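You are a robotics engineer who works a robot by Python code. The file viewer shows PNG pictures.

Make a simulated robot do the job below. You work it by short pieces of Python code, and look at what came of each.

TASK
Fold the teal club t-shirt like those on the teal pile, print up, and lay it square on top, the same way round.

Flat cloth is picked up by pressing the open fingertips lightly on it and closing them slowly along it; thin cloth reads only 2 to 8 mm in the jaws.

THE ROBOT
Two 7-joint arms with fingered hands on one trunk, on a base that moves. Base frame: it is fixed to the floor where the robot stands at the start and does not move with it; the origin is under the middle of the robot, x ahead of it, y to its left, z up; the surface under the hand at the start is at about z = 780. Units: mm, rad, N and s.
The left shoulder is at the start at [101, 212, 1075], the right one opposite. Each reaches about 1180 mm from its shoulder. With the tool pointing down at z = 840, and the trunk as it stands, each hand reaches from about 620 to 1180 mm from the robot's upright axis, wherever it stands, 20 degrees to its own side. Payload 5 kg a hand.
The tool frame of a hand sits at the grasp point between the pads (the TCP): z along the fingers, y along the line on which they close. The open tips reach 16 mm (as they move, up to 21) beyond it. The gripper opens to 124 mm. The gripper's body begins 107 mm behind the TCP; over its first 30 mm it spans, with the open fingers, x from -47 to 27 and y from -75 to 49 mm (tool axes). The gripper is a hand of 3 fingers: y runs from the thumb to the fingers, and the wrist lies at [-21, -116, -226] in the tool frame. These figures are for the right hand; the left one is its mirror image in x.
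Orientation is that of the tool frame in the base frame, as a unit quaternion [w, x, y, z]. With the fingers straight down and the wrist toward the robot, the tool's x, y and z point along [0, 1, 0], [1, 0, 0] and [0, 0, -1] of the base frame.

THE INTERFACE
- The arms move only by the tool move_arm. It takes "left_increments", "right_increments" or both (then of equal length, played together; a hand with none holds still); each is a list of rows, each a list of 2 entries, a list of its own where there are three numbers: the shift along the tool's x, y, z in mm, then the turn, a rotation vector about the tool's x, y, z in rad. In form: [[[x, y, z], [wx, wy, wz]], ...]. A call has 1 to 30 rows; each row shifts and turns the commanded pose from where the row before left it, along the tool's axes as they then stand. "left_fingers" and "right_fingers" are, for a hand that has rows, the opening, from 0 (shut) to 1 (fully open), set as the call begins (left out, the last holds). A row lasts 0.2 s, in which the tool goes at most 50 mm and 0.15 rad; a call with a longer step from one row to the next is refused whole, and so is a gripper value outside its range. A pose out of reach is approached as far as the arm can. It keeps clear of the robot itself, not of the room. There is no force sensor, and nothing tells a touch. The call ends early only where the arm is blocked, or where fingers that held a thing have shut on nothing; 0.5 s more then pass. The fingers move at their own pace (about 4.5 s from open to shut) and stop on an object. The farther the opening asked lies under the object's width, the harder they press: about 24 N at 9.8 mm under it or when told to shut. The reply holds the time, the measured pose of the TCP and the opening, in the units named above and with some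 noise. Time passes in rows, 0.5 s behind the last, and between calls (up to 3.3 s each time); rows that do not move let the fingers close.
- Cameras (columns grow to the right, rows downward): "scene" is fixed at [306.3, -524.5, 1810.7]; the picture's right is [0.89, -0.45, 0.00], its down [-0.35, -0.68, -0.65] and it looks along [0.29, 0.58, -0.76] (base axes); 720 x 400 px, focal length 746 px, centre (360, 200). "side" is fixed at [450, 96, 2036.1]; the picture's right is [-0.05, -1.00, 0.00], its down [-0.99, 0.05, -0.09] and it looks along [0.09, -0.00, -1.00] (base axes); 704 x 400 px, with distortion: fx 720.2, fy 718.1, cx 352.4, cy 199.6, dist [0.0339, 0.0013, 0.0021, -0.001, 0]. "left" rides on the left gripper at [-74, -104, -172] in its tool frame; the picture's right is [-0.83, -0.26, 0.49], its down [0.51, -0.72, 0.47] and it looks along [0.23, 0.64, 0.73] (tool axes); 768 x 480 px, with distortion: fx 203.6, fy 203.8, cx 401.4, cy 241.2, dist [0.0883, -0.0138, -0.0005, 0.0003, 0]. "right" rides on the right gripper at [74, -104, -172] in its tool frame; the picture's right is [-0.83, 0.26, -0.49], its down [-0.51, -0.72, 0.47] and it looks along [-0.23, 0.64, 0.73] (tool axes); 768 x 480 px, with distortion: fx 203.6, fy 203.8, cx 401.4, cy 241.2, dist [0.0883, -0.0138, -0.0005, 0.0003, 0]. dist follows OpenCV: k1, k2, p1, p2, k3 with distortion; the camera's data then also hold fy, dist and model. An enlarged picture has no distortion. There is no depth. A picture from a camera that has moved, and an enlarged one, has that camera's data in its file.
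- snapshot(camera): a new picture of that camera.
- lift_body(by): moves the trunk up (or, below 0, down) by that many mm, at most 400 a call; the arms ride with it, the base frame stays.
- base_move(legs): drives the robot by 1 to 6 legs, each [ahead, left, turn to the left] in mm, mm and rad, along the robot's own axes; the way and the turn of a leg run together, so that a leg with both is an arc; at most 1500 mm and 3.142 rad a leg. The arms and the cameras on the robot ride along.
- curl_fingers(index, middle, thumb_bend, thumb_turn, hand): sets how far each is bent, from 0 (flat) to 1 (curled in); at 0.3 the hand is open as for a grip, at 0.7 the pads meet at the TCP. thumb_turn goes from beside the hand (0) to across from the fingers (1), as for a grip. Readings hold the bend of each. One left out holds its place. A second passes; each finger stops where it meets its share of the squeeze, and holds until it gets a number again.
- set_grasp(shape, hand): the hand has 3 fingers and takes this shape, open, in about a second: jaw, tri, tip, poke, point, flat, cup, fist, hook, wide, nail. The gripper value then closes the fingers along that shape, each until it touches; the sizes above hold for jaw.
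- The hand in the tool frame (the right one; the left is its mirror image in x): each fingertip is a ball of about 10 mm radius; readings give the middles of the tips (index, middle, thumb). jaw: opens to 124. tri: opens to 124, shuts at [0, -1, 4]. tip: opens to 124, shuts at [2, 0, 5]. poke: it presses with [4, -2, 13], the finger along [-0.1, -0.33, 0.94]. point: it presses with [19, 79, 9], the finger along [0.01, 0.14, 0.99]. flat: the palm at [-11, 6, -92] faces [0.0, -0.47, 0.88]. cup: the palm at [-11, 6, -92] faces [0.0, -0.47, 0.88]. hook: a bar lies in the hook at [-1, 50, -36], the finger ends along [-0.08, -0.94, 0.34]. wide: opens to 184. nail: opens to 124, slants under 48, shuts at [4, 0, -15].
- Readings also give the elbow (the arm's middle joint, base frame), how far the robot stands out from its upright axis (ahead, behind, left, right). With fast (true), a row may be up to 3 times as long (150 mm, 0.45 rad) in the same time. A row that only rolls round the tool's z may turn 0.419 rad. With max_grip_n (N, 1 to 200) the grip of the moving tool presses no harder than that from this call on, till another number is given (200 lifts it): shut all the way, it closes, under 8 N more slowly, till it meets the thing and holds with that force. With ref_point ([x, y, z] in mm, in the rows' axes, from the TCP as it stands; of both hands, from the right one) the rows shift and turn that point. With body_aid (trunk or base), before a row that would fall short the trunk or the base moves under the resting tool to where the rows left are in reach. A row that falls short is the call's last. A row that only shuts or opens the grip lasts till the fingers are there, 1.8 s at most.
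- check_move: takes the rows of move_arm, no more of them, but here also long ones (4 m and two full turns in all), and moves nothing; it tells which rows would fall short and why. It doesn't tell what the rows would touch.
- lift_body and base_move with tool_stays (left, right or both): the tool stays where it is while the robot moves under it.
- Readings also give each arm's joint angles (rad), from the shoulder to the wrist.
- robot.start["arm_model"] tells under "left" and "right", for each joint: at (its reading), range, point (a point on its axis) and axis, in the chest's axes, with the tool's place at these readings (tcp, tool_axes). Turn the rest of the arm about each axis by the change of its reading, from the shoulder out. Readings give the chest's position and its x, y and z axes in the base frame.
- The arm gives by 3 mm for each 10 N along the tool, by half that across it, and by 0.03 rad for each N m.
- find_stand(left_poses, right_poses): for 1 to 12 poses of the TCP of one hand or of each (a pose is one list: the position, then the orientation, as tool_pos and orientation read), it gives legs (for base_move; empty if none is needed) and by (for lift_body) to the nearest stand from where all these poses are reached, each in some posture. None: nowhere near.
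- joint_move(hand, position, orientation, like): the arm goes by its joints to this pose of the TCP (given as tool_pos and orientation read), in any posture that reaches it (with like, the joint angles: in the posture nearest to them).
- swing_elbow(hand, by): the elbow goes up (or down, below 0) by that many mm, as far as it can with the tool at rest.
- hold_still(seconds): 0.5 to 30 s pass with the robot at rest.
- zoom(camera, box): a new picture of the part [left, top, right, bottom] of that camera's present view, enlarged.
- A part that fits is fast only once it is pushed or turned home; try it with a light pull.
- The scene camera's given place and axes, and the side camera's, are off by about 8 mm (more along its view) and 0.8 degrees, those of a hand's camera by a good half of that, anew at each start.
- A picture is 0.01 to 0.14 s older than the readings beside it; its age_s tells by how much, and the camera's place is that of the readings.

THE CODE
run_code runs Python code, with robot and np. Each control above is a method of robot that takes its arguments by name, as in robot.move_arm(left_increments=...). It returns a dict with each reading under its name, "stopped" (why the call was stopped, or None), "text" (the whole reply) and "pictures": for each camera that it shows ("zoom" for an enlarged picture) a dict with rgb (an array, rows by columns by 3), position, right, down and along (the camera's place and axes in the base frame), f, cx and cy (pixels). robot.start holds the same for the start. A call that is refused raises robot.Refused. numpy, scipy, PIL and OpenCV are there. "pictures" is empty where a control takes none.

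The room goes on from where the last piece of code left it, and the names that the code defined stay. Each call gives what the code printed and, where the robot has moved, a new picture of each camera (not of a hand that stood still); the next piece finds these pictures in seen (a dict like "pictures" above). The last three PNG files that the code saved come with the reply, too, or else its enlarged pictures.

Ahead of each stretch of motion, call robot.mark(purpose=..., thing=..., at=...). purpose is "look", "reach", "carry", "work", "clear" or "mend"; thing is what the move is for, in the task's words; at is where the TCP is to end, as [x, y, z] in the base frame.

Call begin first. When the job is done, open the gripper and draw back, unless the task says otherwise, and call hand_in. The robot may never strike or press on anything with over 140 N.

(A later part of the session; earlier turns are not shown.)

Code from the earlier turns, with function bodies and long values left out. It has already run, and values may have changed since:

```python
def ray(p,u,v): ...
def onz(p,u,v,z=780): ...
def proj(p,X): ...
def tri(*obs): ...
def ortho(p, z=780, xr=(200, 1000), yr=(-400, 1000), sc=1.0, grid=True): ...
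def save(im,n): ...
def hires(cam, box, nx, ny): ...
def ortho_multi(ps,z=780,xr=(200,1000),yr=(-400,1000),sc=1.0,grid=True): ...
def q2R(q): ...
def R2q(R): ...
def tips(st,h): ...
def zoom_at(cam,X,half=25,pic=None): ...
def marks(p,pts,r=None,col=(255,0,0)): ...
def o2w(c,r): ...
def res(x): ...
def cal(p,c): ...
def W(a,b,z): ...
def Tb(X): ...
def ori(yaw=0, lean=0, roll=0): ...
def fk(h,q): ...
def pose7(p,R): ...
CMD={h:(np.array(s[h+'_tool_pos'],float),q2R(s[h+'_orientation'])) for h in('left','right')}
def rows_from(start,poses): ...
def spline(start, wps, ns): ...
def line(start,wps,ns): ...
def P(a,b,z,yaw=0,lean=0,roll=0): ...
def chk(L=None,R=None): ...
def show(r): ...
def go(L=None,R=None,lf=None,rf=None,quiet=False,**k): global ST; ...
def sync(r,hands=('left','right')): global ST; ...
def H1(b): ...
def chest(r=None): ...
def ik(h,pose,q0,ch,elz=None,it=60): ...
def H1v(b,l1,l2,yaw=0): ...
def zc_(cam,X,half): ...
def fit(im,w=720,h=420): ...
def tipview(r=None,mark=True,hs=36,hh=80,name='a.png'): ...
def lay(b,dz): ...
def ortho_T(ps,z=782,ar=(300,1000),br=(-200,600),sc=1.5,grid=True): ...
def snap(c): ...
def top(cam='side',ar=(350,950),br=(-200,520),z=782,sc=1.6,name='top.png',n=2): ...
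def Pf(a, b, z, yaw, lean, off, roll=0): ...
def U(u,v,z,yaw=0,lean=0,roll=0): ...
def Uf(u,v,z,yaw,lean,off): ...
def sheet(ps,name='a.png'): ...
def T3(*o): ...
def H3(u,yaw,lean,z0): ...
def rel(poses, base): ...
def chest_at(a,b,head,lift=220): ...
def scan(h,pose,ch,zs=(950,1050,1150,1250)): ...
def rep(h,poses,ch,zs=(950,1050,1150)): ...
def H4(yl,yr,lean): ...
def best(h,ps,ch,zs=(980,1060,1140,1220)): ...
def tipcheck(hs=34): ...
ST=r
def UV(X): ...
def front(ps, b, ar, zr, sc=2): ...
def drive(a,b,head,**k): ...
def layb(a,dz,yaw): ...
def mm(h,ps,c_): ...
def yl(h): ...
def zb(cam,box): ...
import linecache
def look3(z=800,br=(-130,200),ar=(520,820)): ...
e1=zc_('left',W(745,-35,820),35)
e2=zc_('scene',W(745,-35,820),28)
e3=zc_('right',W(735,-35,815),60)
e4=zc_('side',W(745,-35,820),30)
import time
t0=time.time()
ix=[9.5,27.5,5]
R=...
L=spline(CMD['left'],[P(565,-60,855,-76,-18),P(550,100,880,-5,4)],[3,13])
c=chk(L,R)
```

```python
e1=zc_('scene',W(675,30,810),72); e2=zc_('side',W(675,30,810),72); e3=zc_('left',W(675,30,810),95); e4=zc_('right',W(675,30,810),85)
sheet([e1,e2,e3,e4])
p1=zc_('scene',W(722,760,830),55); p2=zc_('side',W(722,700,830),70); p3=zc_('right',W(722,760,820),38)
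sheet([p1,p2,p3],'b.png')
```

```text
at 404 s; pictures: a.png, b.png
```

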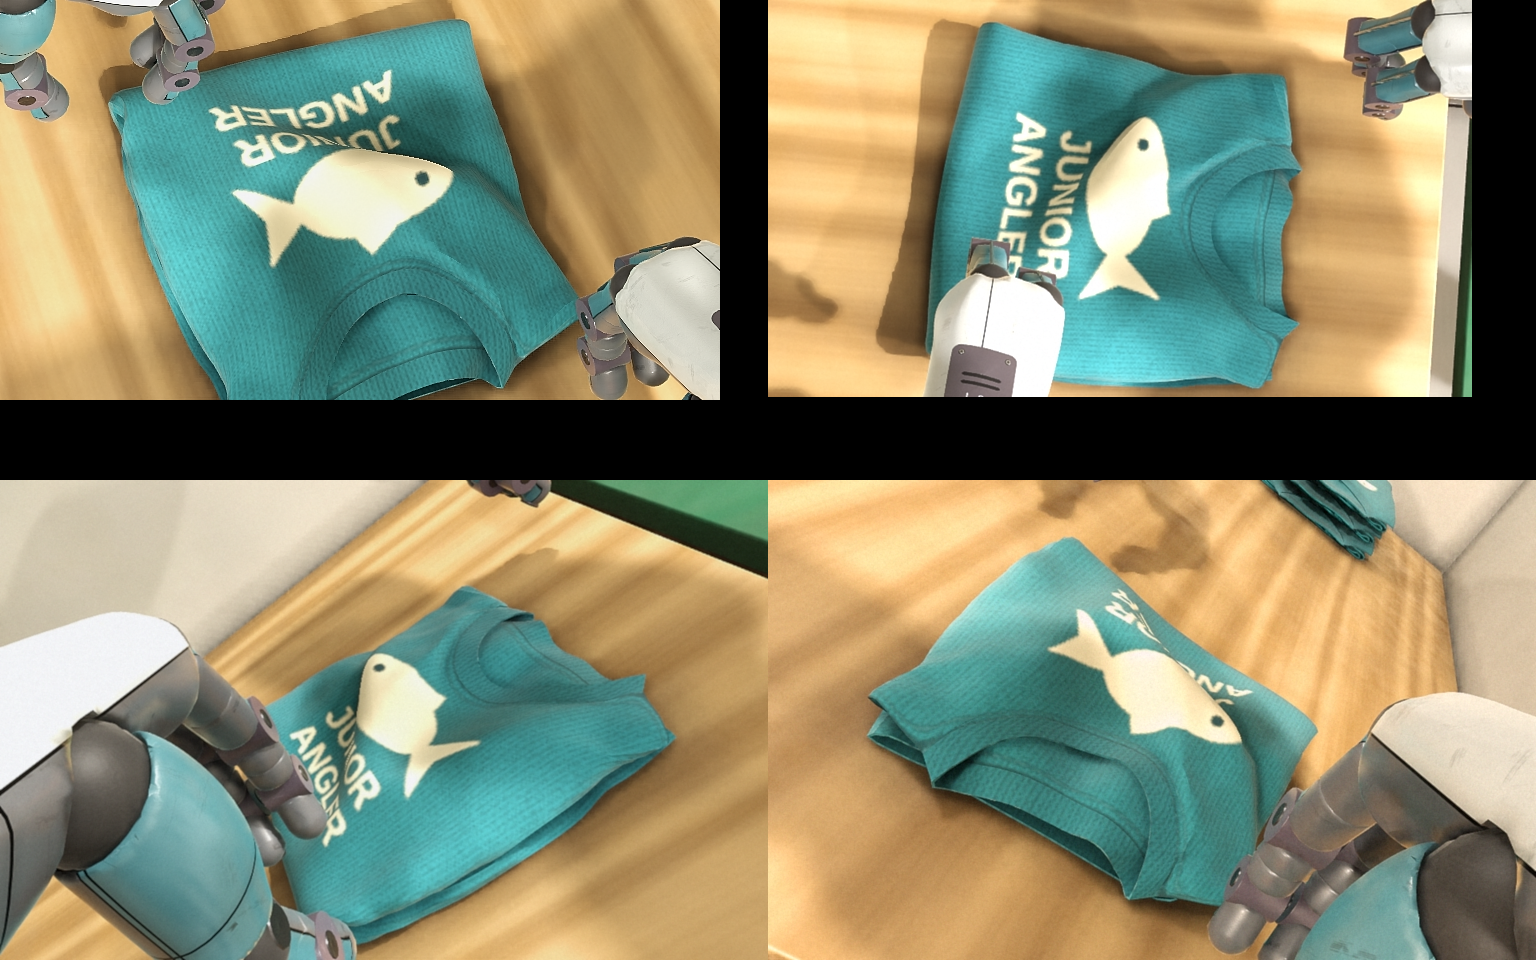

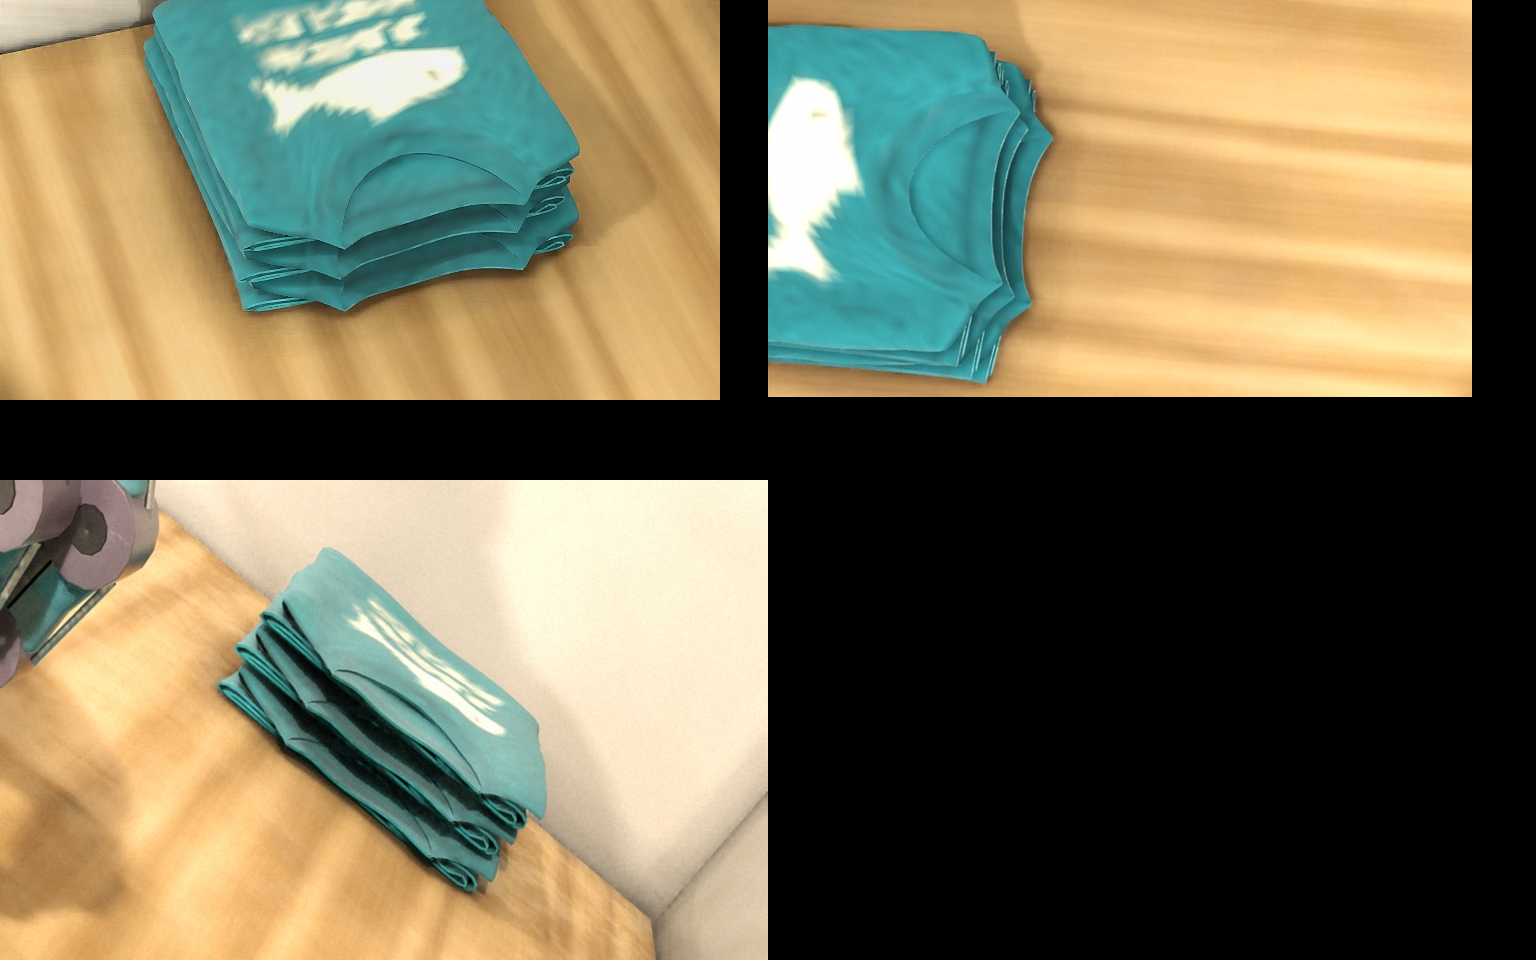

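```python
F={'eye':[(422,178),(375,145),(379,187),(449,241)],
'fin':[(372,254),(401,214),(446,221),(363,252)],
'tail1':[(233,192),(311,299),(408,317),(311,130)],
'tail2':[(272,267),(391,299),(480,263),(280,169)],
'Atop':[(391,71),(249,113),None,(484,213)],
'farcollar':[(501,388),(533,169),(533,139),(362,424)],
'nearcollar':[None,(531,324),(644,195),(167,308)],
'nearshoulder':[None,(492,388),(677,255),(100,216)],
'farshoulder':[(578,305),(516,77),(466,106),None],
'farfold':[(462,20),(222,24),None,(548,243)],
'nearfold':[(110,98),None,None,(305,58)]}
E=[e1,e2,e3,e4]
for k,v in F.items():
    print(k); 
    if v[0] and v[1]: T3((e1,*v[0]),(e2,*v[1]))
    if v[2] and v[3]: T3((e3,*v[2]),(e4,*v[3]))
    T3(*[(e,*x) for e,x in zip(E,v) if x])
print('pile')
T3((p1,432,75),(p2,52,114)); T3((p1,343,248),(p2,229,283)); T3((p1,531,198),(p2,252,113)); T3((p1,247,225),(p2,177,350)); T3((p1,579,153),(p2,215,37)); T3((p1,346,311),(p2,263,306));T3((p1,525,270),(p2,285,138))
```

```text
eye
[705.7   22.41 828.95] [array([0.4, 0. ]), array([-0.1,  0.3])]
[705.21  20.48 833.85] [array([-6.3, -3.8]), array([-8.3,  3.5])]
[705.    21.32 833.12] [array([ 0.8, -1.9]), array([2.4, 0.1]), array([-6.7, -2.1]), array([-9. ,  3.5])]
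fin
[668.82   0.05 805.96] [array([-0.1,  0.1]), array([-0. , -0.1])]
[667.97   0.35 810.45] [array([-8.4, -4.1]), array([-10.8,   3.3])]
[668.07  -0.07 809.87] [array([-0.7, -2.8]), array([ 1. , -0.1]), array([-7.6, -4. ]), array([-11.3,   4.6])]
tail1
[608.45  53.02 819.15] [array([-0.6,  0.3]), array([ 0.1, -0.6])]
[609.71  52.2  823.96] [array([-9.5, -4.9]), array([-10.5,   2.7])]
[608.69  52.38 823.34] [array([ 0.5, -2.9]), array([ 1.8, -1.8]), array([-8.6, -2.9]), array([-12.4,   2.4])]
tail2
[612.41   3.86 819.47] [array([0.3, 0. ]), array([-0.1,  0.2])]
[612.42   4.43 823.75] [array([-9.7, -4. ]), array([-11.3,   2.3])]
[612.17   3.87 823.21] [array([ 0.1, -3.3]), array([ 0.7, -0.2]), array([-8.3, -3.8]), array([-12.6,   3.3])]
Atop
[722.83 100.81 812.12] [array([0. , 0.1]), array([-0., -0.])]
[722.37  99.57 820.36] [array([ 1.4, -6. ]), array([ 2.8, -2.2]), array([-6. ,  0.7])]
farcollar
[708.87 -84.43 784.74] [array([ 1.4, -0.3]), array([-0.4,  1.1])]
[708.84 -83.46 786.33] [array([-8. , -2.8]), array([-11.8,   3.6])]
[708.71 -84.04 786.19] [array([ 1.1, -2. ]), array([-0.5,  0.8]), array([-7.1, -3.1]), array([-12.6,   4.4])]
nearcollar
[610.15 -87.06 795.82] [array([-11.4,  -1.8]), array([-14.9,   1.5])]
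[609.44 -87.44 796.07] [array([-1.1, -2.1]), array([-9.9, -1.9]), array([-16.9,   0.8])]
nearshoulder
[566.05 -67.37 803.03] [array([-16.3,  -2.6]), array([-19. ,  -0.3])]
[565.53 -66.51 802.69] [array([ 1.6, -0.8]), array([-17. ,  -0.5]), array([-19. ,  -1.4])]
farshoulder
[760.26 -64.63 808.89] [array([ 3.1, -0.7]), array([-0.9,  2.5])]
[760.45 -66.17 802.9 ] [array([2.9, 7. ]), array([-0.3,  4.8]), array([-7. , -0.2])]
farfold
[778.52 122.59 807.32] [array([ 1.5, -0.3]), array([-0.4,  1.4])]
[776.08 120.49 818.63] [array([ 1.4, -7.6]), array([3.6, 0.5]), array([-4.3,  2. ])]
nearfold
[571.37 137.05 817.34] [array([ 7.9, -8.9]), array([-10.7,  -0.5])]
pile
[762.6  753.69 833.71] [array([ 1.5, -0.3]), array([-0.2,  1.4])]
[672.83 639.62 821.63] [array([0.1, 0.1]), array([ 0., -0.])]
[778.05 635.03 830.81] [array([-3.6,  1.1]), array([ 0.7, -3.4])]
[626.2  660.26 834.55] [array([ 1.9, -0.3]), array([-0.3,  1.6])]
[819.8  663.48 830.57] [array([ 1.7, -0.4]), array([-0.3,  1.6])]
[669.16 632.   783.11] [array([-2. ,  0.6]), array([ 0.4, -1.9])]
[775.57 631.51 783.28] [array([-0.1,  0.2]), array([ 0.1, -0.2])]
at 404 s; pictures: none, as the robot has not moved
```

```python
print(robot.start['stands out'] if 'stands out' in robot.start else robot.start.keys())
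ch=chest()
for yaw in (40,55,70):
    print(yaw,[(ln,mm('left',P(592,125,802,yaw,ln),ch)) for ln in (-12,-5,5,15)], [(ln,mm('left',P(635,400,815,yaw,ln),ch)) for ln in (-5,8)])
print([(ln,mm('right',P(760,110,808,88,ln),ch),mm('right',P(800,385,822,90,ln),ch)) for ln in (-12,-5,5,15)])
for st in [(20,150,45),(20,200,45),(20,250,35),(20,250,45),(0,280,35),(0,300,30),(30,200,40),(40,160,48),(60,110,52)]:
    c_=chest_at(*st)
    print(st,'L',[mm('left',p,c_) for p in [P(640,400,815,55,8),P(645,600,850,55,8),P(645,770,915,55,8),P(645,860,860,55,8),P(620,800,960,50,8)]],
      'R',[mm('right',p,c_) for p in [P(805,400,820,88,8),P(805,600,855,88,8),P(805,770,920,88,8),P(805,860,865,88,8),P(805,850,920,88,8)]])
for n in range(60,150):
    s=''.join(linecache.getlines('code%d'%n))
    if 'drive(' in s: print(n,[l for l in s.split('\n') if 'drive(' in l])
```

```text
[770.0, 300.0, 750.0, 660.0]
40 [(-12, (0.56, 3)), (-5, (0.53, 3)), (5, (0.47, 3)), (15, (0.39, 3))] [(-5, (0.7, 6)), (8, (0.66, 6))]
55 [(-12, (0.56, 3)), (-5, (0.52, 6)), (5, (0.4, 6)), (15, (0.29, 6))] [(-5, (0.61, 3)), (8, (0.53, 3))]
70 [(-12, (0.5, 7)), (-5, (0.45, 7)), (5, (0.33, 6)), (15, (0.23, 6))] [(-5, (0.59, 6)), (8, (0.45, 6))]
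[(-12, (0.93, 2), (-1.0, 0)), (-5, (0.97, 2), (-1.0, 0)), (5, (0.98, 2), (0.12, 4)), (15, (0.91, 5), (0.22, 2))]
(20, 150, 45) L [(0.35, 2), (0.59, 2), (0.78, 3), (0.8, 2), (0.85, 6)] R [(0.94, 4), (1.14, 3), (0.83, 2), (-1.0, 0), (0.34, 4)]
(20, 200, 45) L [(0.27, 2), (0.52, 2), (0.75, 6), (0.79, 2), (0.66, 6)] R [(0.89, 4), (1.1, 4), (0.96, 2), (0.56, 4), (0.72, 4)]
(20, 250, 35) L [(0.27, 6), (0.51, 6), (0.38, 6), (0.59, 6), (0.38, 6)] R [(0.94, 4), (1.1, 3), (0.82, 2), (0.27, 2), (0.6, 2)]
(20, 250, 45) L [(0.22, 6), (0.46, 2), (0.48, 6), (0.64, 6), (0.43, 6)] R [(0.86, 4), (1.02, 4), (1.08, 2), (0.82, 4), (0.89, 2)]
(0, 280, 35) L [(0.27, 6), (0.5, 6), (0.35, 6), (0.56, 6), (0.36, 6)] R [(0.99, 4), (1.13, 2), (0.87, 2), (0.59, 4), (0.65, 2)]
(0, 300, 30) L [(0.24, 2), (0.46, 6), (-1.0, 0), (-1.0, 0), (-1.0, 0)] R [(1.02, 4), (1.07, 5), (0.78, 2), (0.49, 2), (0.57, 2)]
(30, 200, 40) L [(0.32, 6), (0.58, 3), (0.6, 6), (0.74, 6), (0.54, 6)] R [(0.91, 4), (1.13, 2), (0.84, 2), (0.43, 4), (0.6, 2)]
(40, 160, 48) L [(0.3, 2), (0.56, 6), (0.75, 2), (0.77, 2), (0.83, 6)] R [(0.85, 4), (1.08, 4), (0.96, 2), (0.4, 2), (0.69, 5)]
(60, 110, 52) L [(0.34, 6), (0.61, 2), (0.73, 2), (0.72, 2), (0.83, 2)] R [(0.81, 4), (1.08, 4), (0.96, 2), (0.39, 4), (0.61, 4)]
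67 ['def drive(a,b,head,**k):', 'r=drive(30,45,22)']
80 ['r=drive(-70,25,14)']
at 404 s; pictures: none, as the robot has not moved
```

```python
robot.mark(purpose='work',thing='far shoulder of the teal t-shirt',at=W(750,-104,850).tolist())
L=spline(CMD['left'],[P(590,131,850,66,-7),P(594,132,822,70,-8),P(594,132,797,70,-8)],[10,2,3]); L+= [L[-1]]*8
R=spline(CMD['right'],[Pf(743,-50,842,89,-2,ix),Pf(743,-46,815,89,-3,ix),Pf(743,-46,795,89,-3,ix)],[8,3,4])
R+=line(R[-1],[Pf(742,-70,795,89,-3,ix),Pf(742,-71,812,89,-3,ix),Pf(743,-66,845,89,-3,ix)],[4,2,2])
c=chk(L,R)
if 'every row is in reach' in c['text']:
    r=go(L,R); seen=r['pictures']
    e1=zc_('scene',W(675,30,810),72); e2=zc_('side',W(675,30,810),72); e3=zc_('left',W(620,100,800),85); e4=zc_('right',W(675,30,810),105)
    sheet([e1,e2,e3,e4])
    top(ar=(480,860),br=(-180,300),z=805,sc=2.2,name='t.png')
```

```text
every row is in reach
left fingertips at the last pose, as now bent (base frame): [[628.0, 66.0, 787.0], [606.0, 77.0, 787.0], [593.0, 19.0, 796.0]]
right fingertips at the last pose, as now bent (base frame): [[727.0, -171.0, 846.0], [751.0, -174.0, 846.0], [727.0, -229.0, 850.0]]
left tcp [594.3 131.9 797.3] err [ 0.3 -0.1  0.3] [ 0. -0. -0.] w 38.9 elb [ 300.  429. 1049.] 
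   tips [[-8.9, 28.6, 4.0], [16.3, 27.4, 5.0], [-0.2, -28.9, 3.6]] bend [0.59, 0.58, 0.57, 1.0] q [1.386, 0.265, -1.414, 1.609, 0.63, -1.901, 2.206]
right tcp [752.3 -93.2 852. ] err [0.3 0.2 0.6] [ 0. -0.  0.] w 36.5 elb [ 410. -438. 1168.] 
   tips [[9.5, 27.2, 5.3], [-14.8, 28.2, 4.7], [-0.1, -29.8, 4.3]] bend [0.58, 0.58, 0.58, 1.0] q [1.518, 0.902, -1.346, 1.337, 1.855, -1.056, -1.063]
t 409.3 stopped None base [-67.2, 33.6, 0.1] chest [-29.1, 38.0, 1303.2] [0.9246, 0.0944, -0.3692] out [820.0, 260.0, 380.0, 650.0]
at 411 s; pictures: scene, right, left, side, a.png, t.png
```

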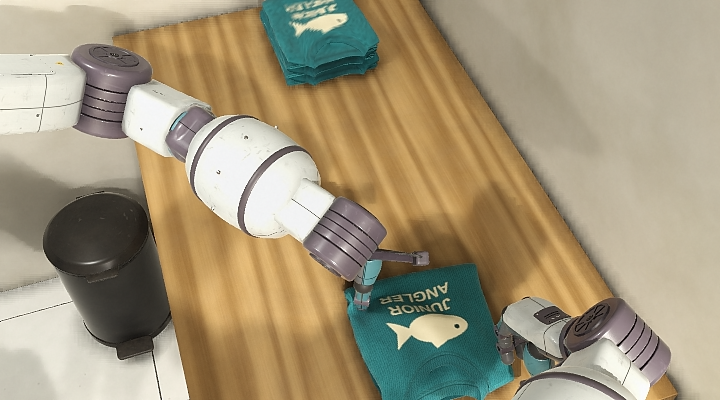

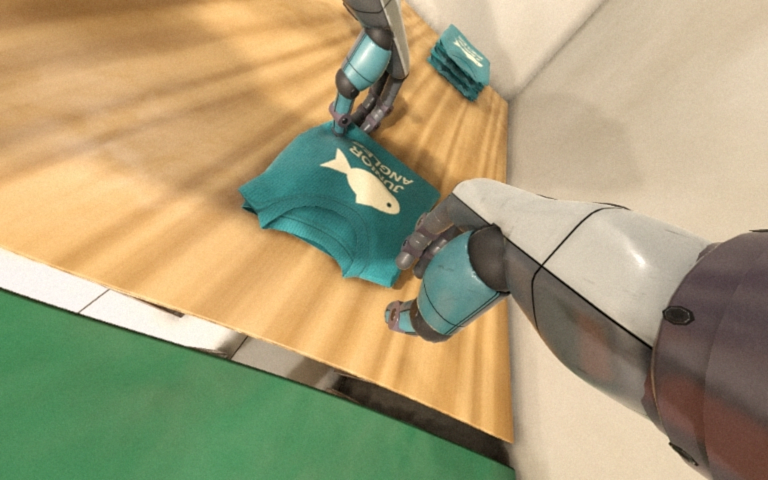

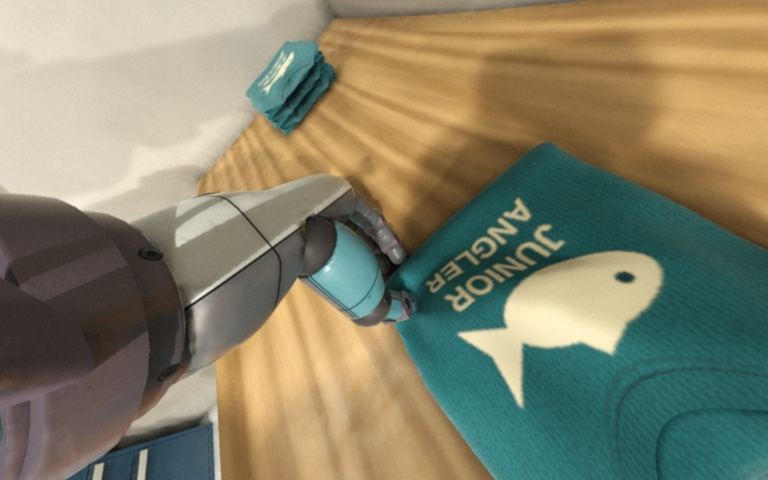

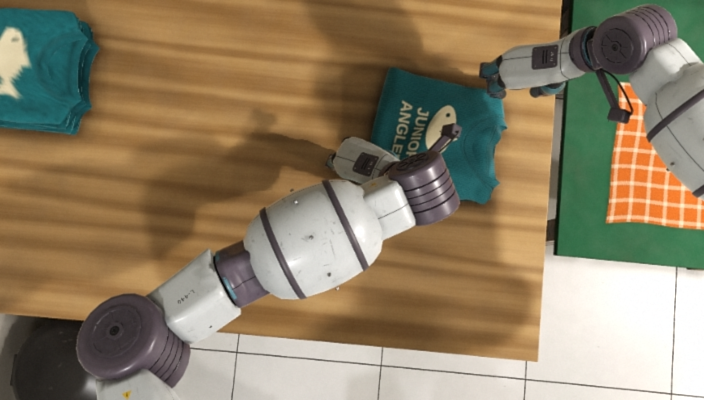

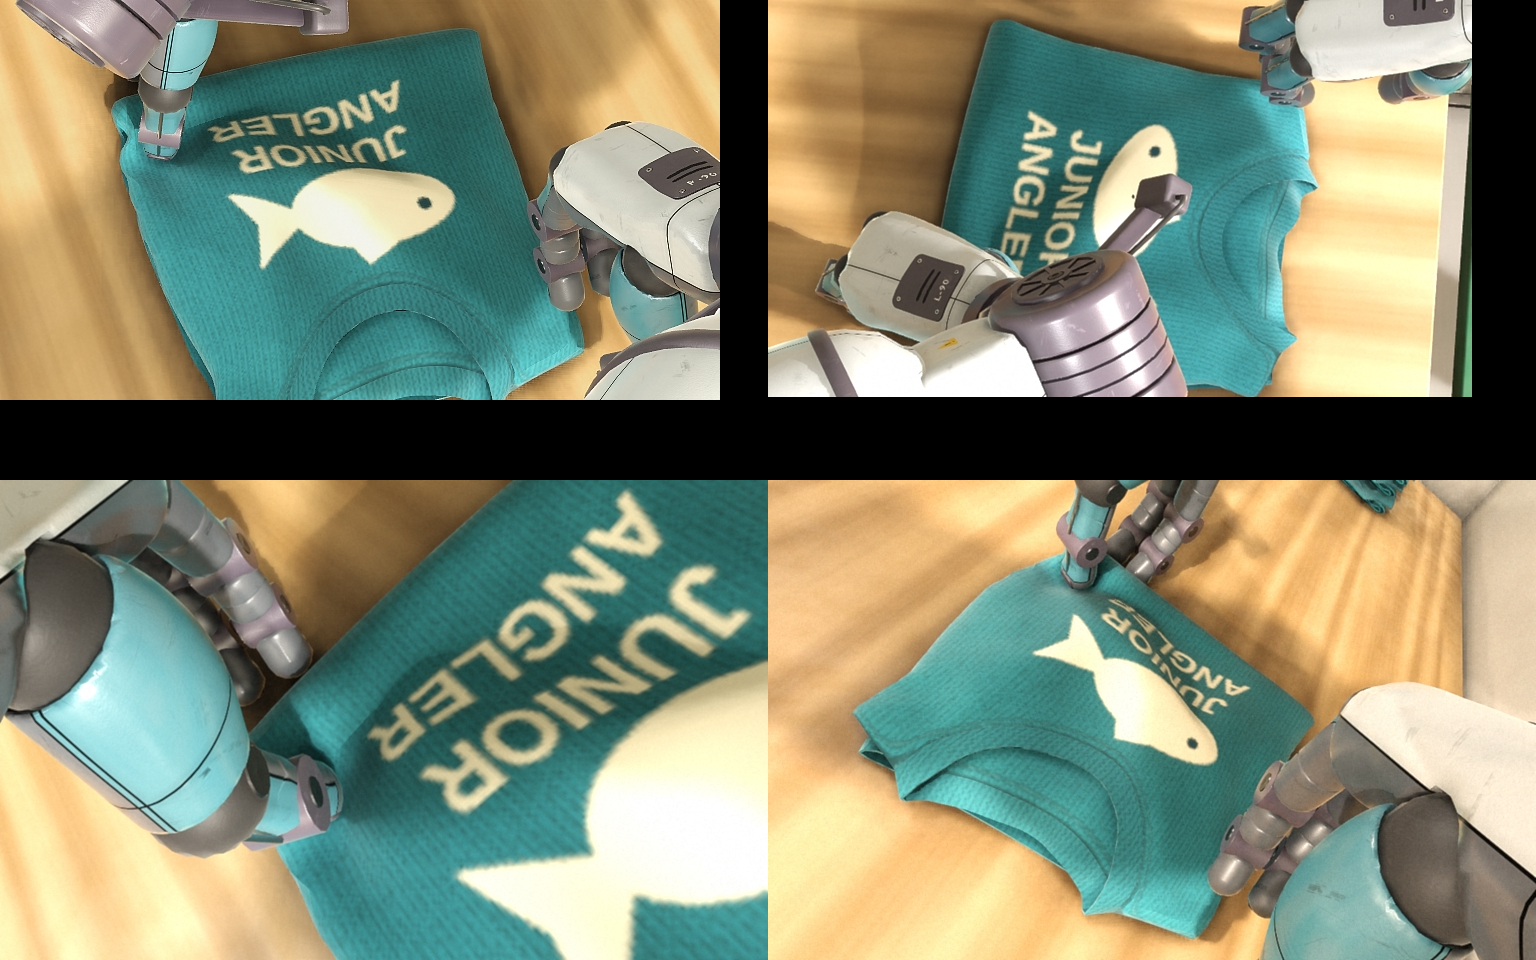

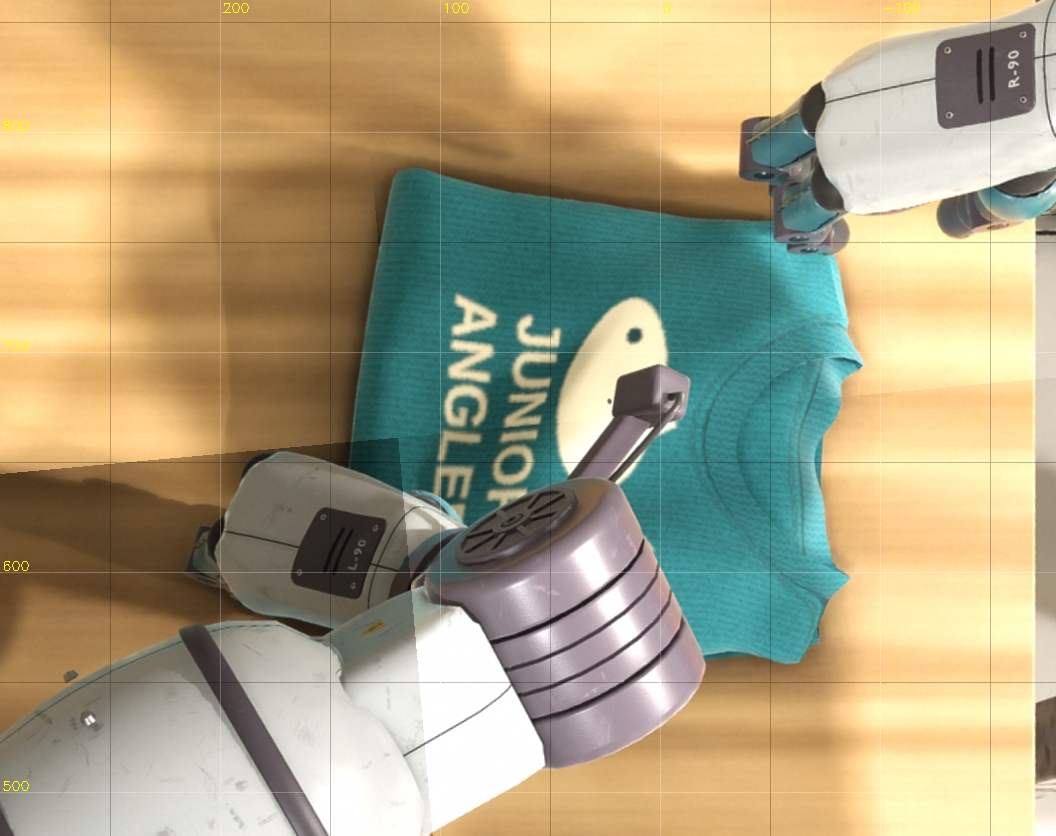

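```python
robot.mark(purpose='reach',thing='fold end of the teal t-shirt',at=W(751,113,803).tolist())
r=robot.swing_elbow(hand='left',by=140); ST=r; show(r)
R=spline(CMD['right'],[P(753,20,875,93,-5),P(751,108,858,96,-8),P(751,113,830,96,-8),P(751,113,802.5,96,-8)],[4,4,2,4])
L=[CMD['left']]*11+line(CMD['left'],[P(594,132,794,70,-8)],[3])
c=chk(L,R)
if 'every row is in reach' in c['text']:
    r=go(L,R); seen=r['pictures']
    sheet([zc_('left',W(594,132,795),60),zc_('right',W(751,113,795),60),zc_('right',W(594,132,795),45),zc_('left',W(751,113,795),45)])
```

```text
left tcp [594.9 132.1 796.9] err [ 0.9  0.1 -0.1] [-0. -0. -0.] w 37.4 elb [ 362.  432. 1192.] 
   tips [[-8.0, 29.4, 5.5], [16.3, 27.4, 5.0], [-0.1, -29.2, 3.6]] bend [0.58, 0.58, 0.58, 1.0] q [1.752, 0.237, -1.883, 1.609, 1.023, -1.618, 2.47]
right tcp [752.2 -93.9 851.2] err [ 0.2 -0.5 -0.2] [ 0. -0. -0.] w 36.5 elb [ 411. -439. 1171.] 
   tips [[9.5, 27.2, 5.3], [-14.8, 28.2, 4.7], [-0.1, -29.8, 4.3]] bend [0.58, 0.58, 0.58, 1.0] q [1.531, 0.904, -1.365, 1.337, 1.868, -1.049, -1.066]
t 412.1 stopped None base [-67.1, 33.6, 0.1] chest [-28.9, 37.5, 1303.1] [0.9244, 0.0946, -0.3696] out [820.0, 260.0, 380.0, 650.0]
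every row is in reach
left fingertips at the last pose, as now bent (base frame): [[628.0, 66.0, 784.0], [606.0, 77.0, 784.0], [593.0, 20.0, 793.0]]
right fingertips at the last pose, as now bent (base frame): [[752.0, 32.0, 794.0], [776.0, 31.0, 794.0], [759.0, -26.0, 803.0]]
left tcp [594.7 131.9 796.5] err [ 0.7 -0.1  2.5] [-0. -0. -0.] w 38.2 elb [ 362.  431. 1192.] 
   tips [[-7.8, 28.1, 4.4], [16.3, 27.4, 5.0], [0.0, -30.1, 3.0]] bend [0.58, 0.58, 0.58, 1.0] q [1.751, 0.236, -1.883, 1.606, 1.021, -1.618, 2.468]
right tcp [750.6 113.6 804.8] err [-0.4  0.6  2.3] [ 0. -0. -0.] w 36.5 elb [ 476. -274. 1139.] 
   tips [[9.4, 27.8, 5.0], [-14.8, 28.2, 4.7], [-0.1, -29.8, 4.3]] bend [0.58, 0.58, 0.58, 1.0] q [1.566, 0.529, -1.442, 1.145, 1.712, -1.047, -0.958]
t 415.1 stopped None base [-67.2, 33.7, 0.1] chest [-29.9, 38.3, 1303.3] [0.9248, 0.0945, -0.3684] out [890.0, 260.0, 380.0, 510.0]
at 415 s; pictures: scene, right, side, a.png
```

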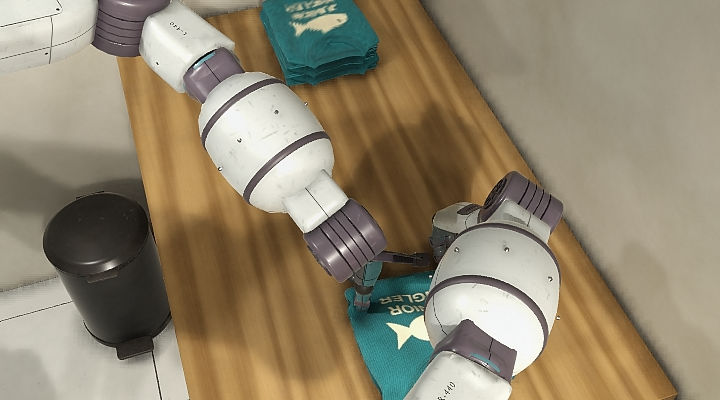

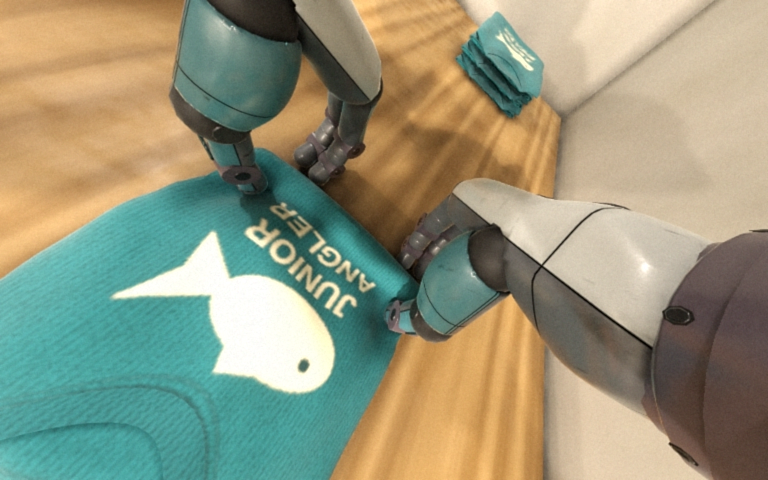

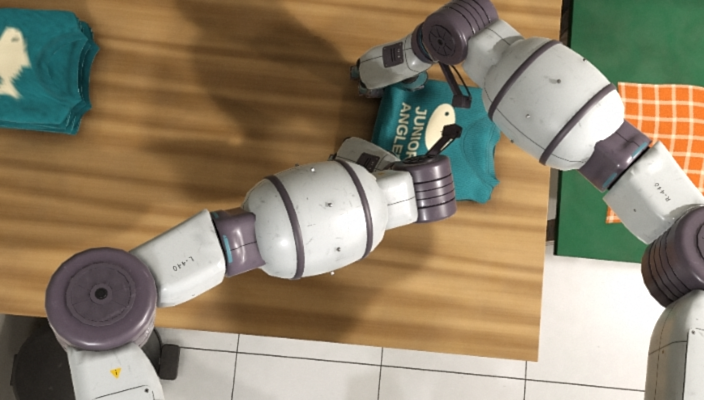

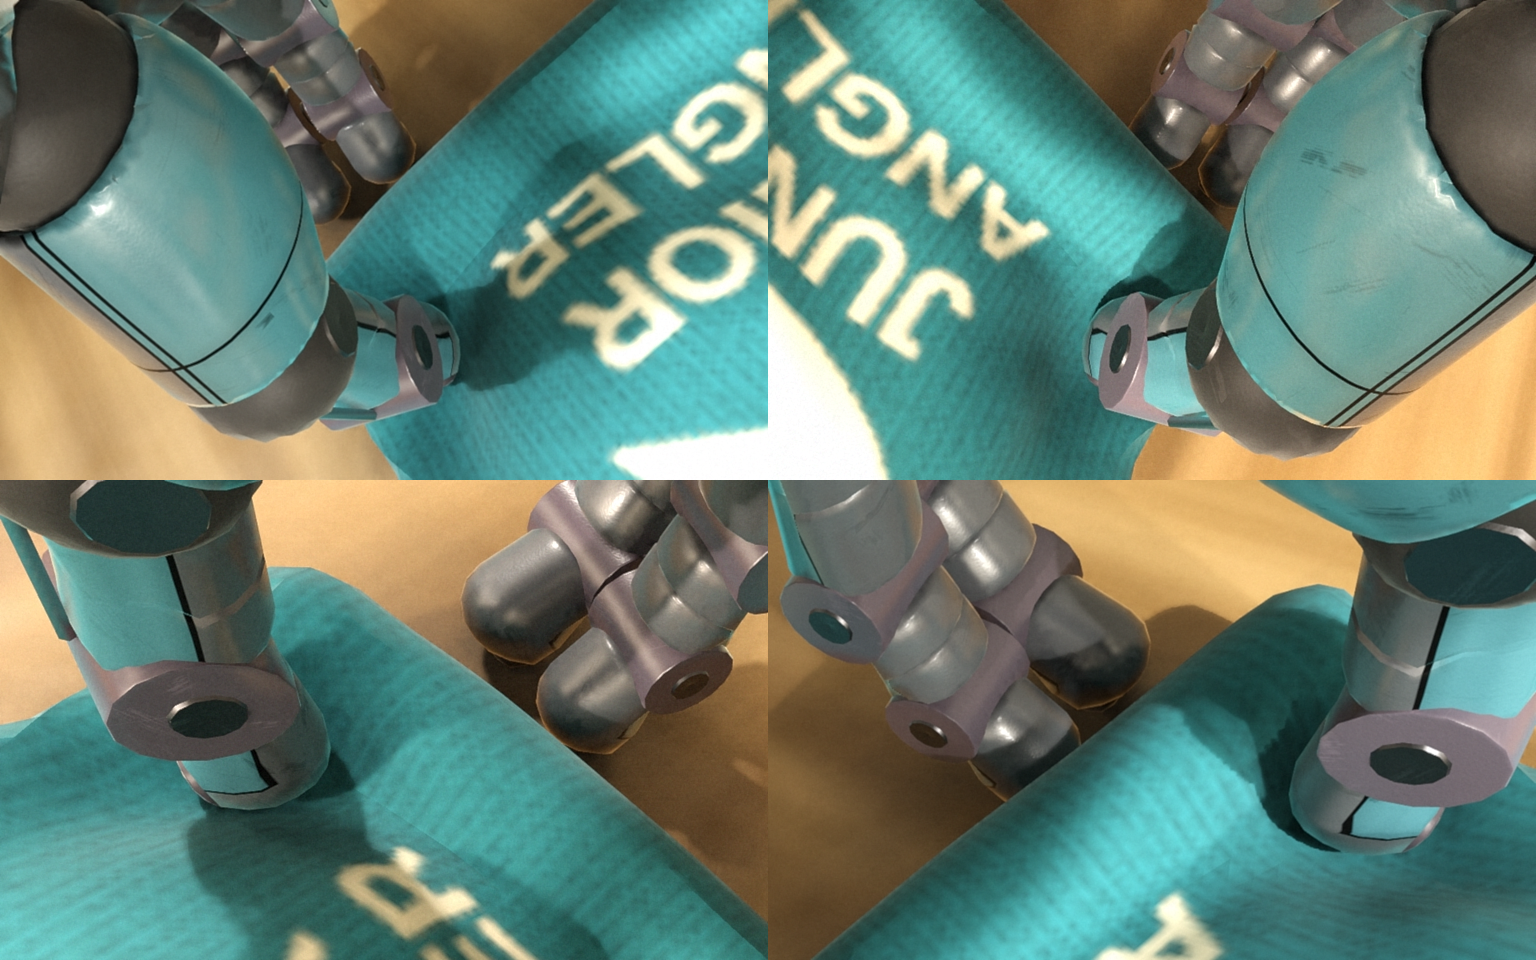

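```python
r=go([P(594,132,794,70,-8)]*9,[P(751,113,802.5,96,-8)]*9,lf=0,rf=0); seen=r['pictures']
sheet([zc_('left',W(594,132,795),60),zc_('right',W(751,113,795),60),zc_('right',W(594,132,795),45),zc_('left',W(751,113,795),45)])
```

```text
left tcp [594.6 131.4 795.5] err [ 0.6 -0.6  1.5] [ 0. -0. -0.] w 0.0 elb [ 361.  432. 1191.] 
   tips [[-5.4, 3.3, 5.3], [15.8, 1.8, 4.9], [-0.7, -19.5, 4.6]] bend [0.7, 0.71, 0.65, 1.0] q [1.749, 0.237, -1.88, 1.604, 1.025, -1.614, 2.466]
right tcp [750.2 113.4 804.4] err [-0.8  0.4  1.9] [ 0.  0. -0.] w 0.0 elb [ 476. -274. 1139.] 
   tips [[5.9, 3.9, 5.0], [-16.6, 3.7, 5.0], [-2.1, -18.7, 3.6]] bend [0.69, 0.71, 0.66, 1.0] q [1.566, 0.529, -1.443, 1.147, 1.71, -1.047, -0.955]
t 419.2 stopped None base [-67.1, 33.6, 0.1] chest [-29.7, 38.2, 1303.1] [0.9247, 0.0944, -0.3688] out [890.0, 260.0, 380.0, 510.0]
at 420 s; pictures: scene, right, left, side, a.png
```

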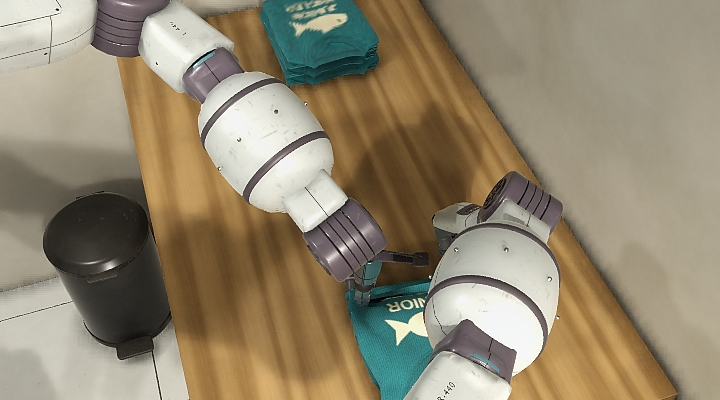

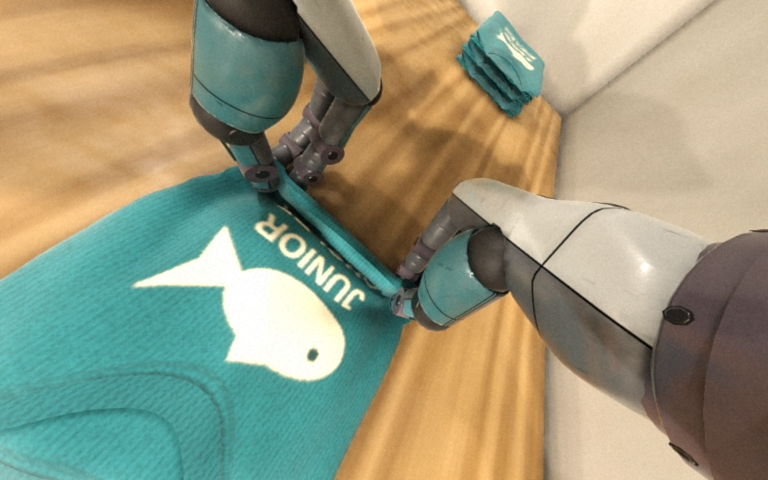

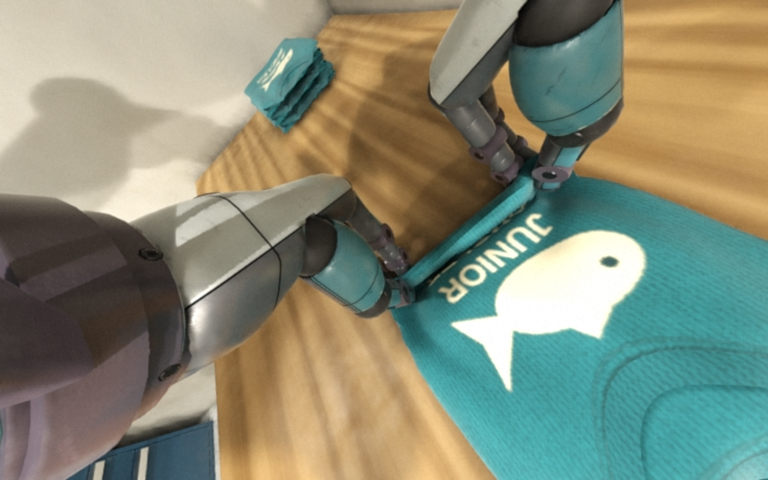

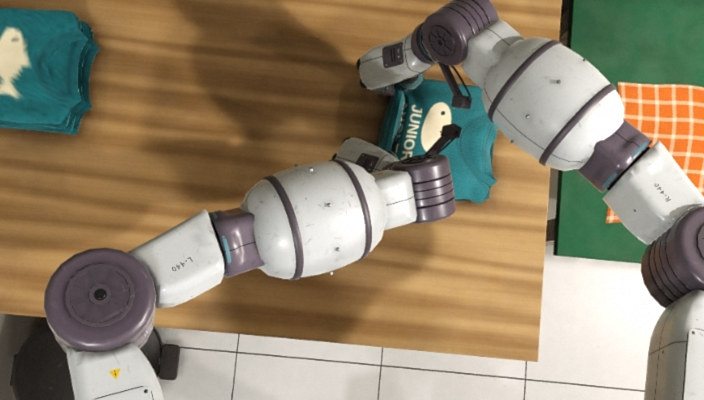

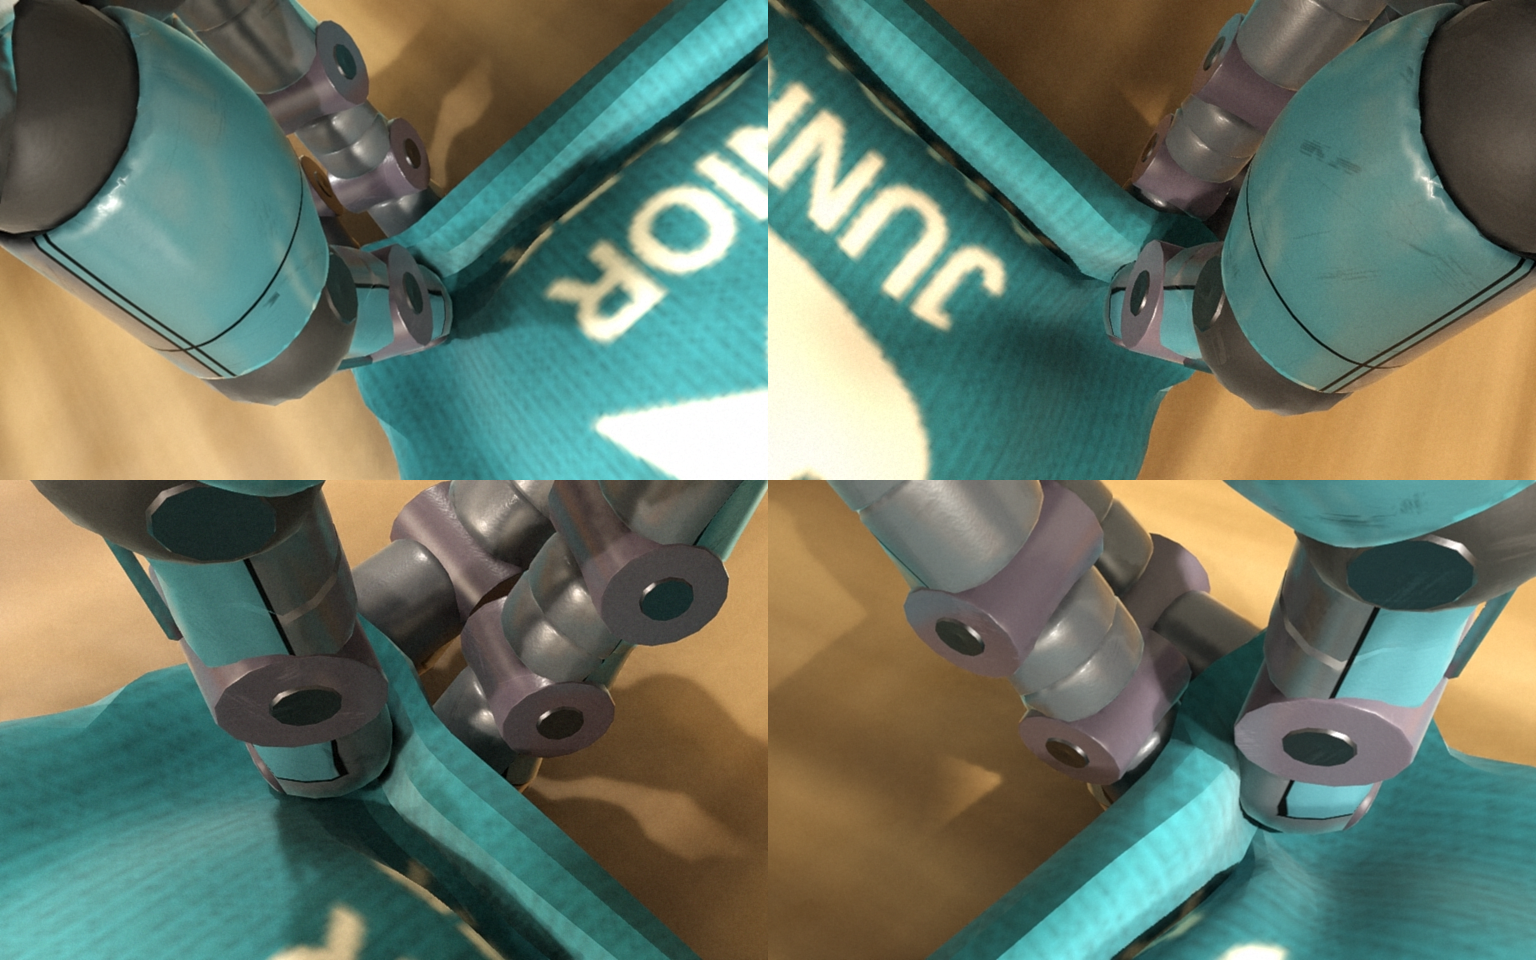

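```python
ch=chest()
for b_ in (300,330,360):
    print(b_,[(ln,mm('right',P(788,b_,820,97,ln),ch)) for ln in (-5,0,8)],[(st,mm('left',P(630,b_+4,812,66,0),chest_at(*st))) for st in [(20,210,45),(10,200,40),(0,180,35)]])
robot.mark(purpose='carry',thing='teal club t-shirt',at=W(767,185,821).tolist())
L=spline(CMD['left'],[P(596,138,809,70,-8),P(610,199,813,69,-6)],[3,5])
R=spline(CMD['right'],[P(753,120,817,96,-8),P(767,186,821,96,-5)],[3,5])
c=chk(L,R)
if 'every row is in reach' in c['text']:
    r=go(L,R); seen=r['pictures']
    sheet([zc_('left',W(690,120,800),130),zc_('right',W(670,130,800),130),zc_('scene',W(680,90,800),72),zc_('side',W(680,90,800),72)])
```

```text
300 [(-5, (0.48, 2)), (0, (0.52, 2)), (8, (0.55, 5))] [((20, 210, 45), (0.13, 2)), ((10, 200, 40), (0.17, 2)), ((0, 180, 35), (0.27, 6))]
330 [(-5, (0.35, 4)), (0, (0.42, 2)), (8, (0.47, 4))] [((20, 210, 45), (0.15, 6)), ((10, 200, 40), (0.23, 2)), ((0, 180, 35), (0.28, 6))]
360 [(-5, (-1.0, 0)), (0, (0.14, 4)), (8, (0.25, 4))] [((20, 210, 45), (0.19, 2)), ((10, 200, 40), (0.28, 2)), ((0, 180, 35), (0.32, 2))]
every row is in reach
left fingertips at the last pose, as now bent (base frame): [[644.0, 106.0, 807.0], [619.0, 118.0, 807.0], [625.0, 92.0, 810.0]]
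right fingertips at the last pose, as now bent (base frame): [[780.0, 78.0, 816.0], [802.0, 78.0, 816.0], [787.0, 55.0, 819.0]]
left tcp [610.4 199.7 811.9] err [ 0.4  0.7 -1.1] [0. 0. 0.] w 0.0 elb [ 344.  475. 1210.] 
   tips [[-11.8, 2.9, 4.9], [15.8, 1.8, 4.9], [-0.9, -18.8, 3.5]] bend [0.7, 0.71, 0.65, 1.0] q [1.785, 0.333, -1.892, 1.63, 0.997, -1.595, 2.381]
right tcp [767.3 186.3 821.3] err [0.3 0.3 0.3] [0. 0. 0.] w 0.0 elb [ 487. -210. 1140.] 
   tips [[5.9, 3.9, 5.0], [-16.6, 3.7, 5.0], [-2.1, -18.7, 3.6]] bend [0.69, 0.71, 0.66, 1.0] q [1.585, 0.394, -1.412, 1.004, 1.742, -1.052, -0.983]
t 422.1 stopped None base [-67.1, 33.7, 0.1] chest [-28.7, 38.3, 1303.9] [0.9249, 0.0946, -0.3683] out [920.0, 260.0, 420.0, 450.0]
at 424 s; pictures: scene, right, left, side, a.png
```

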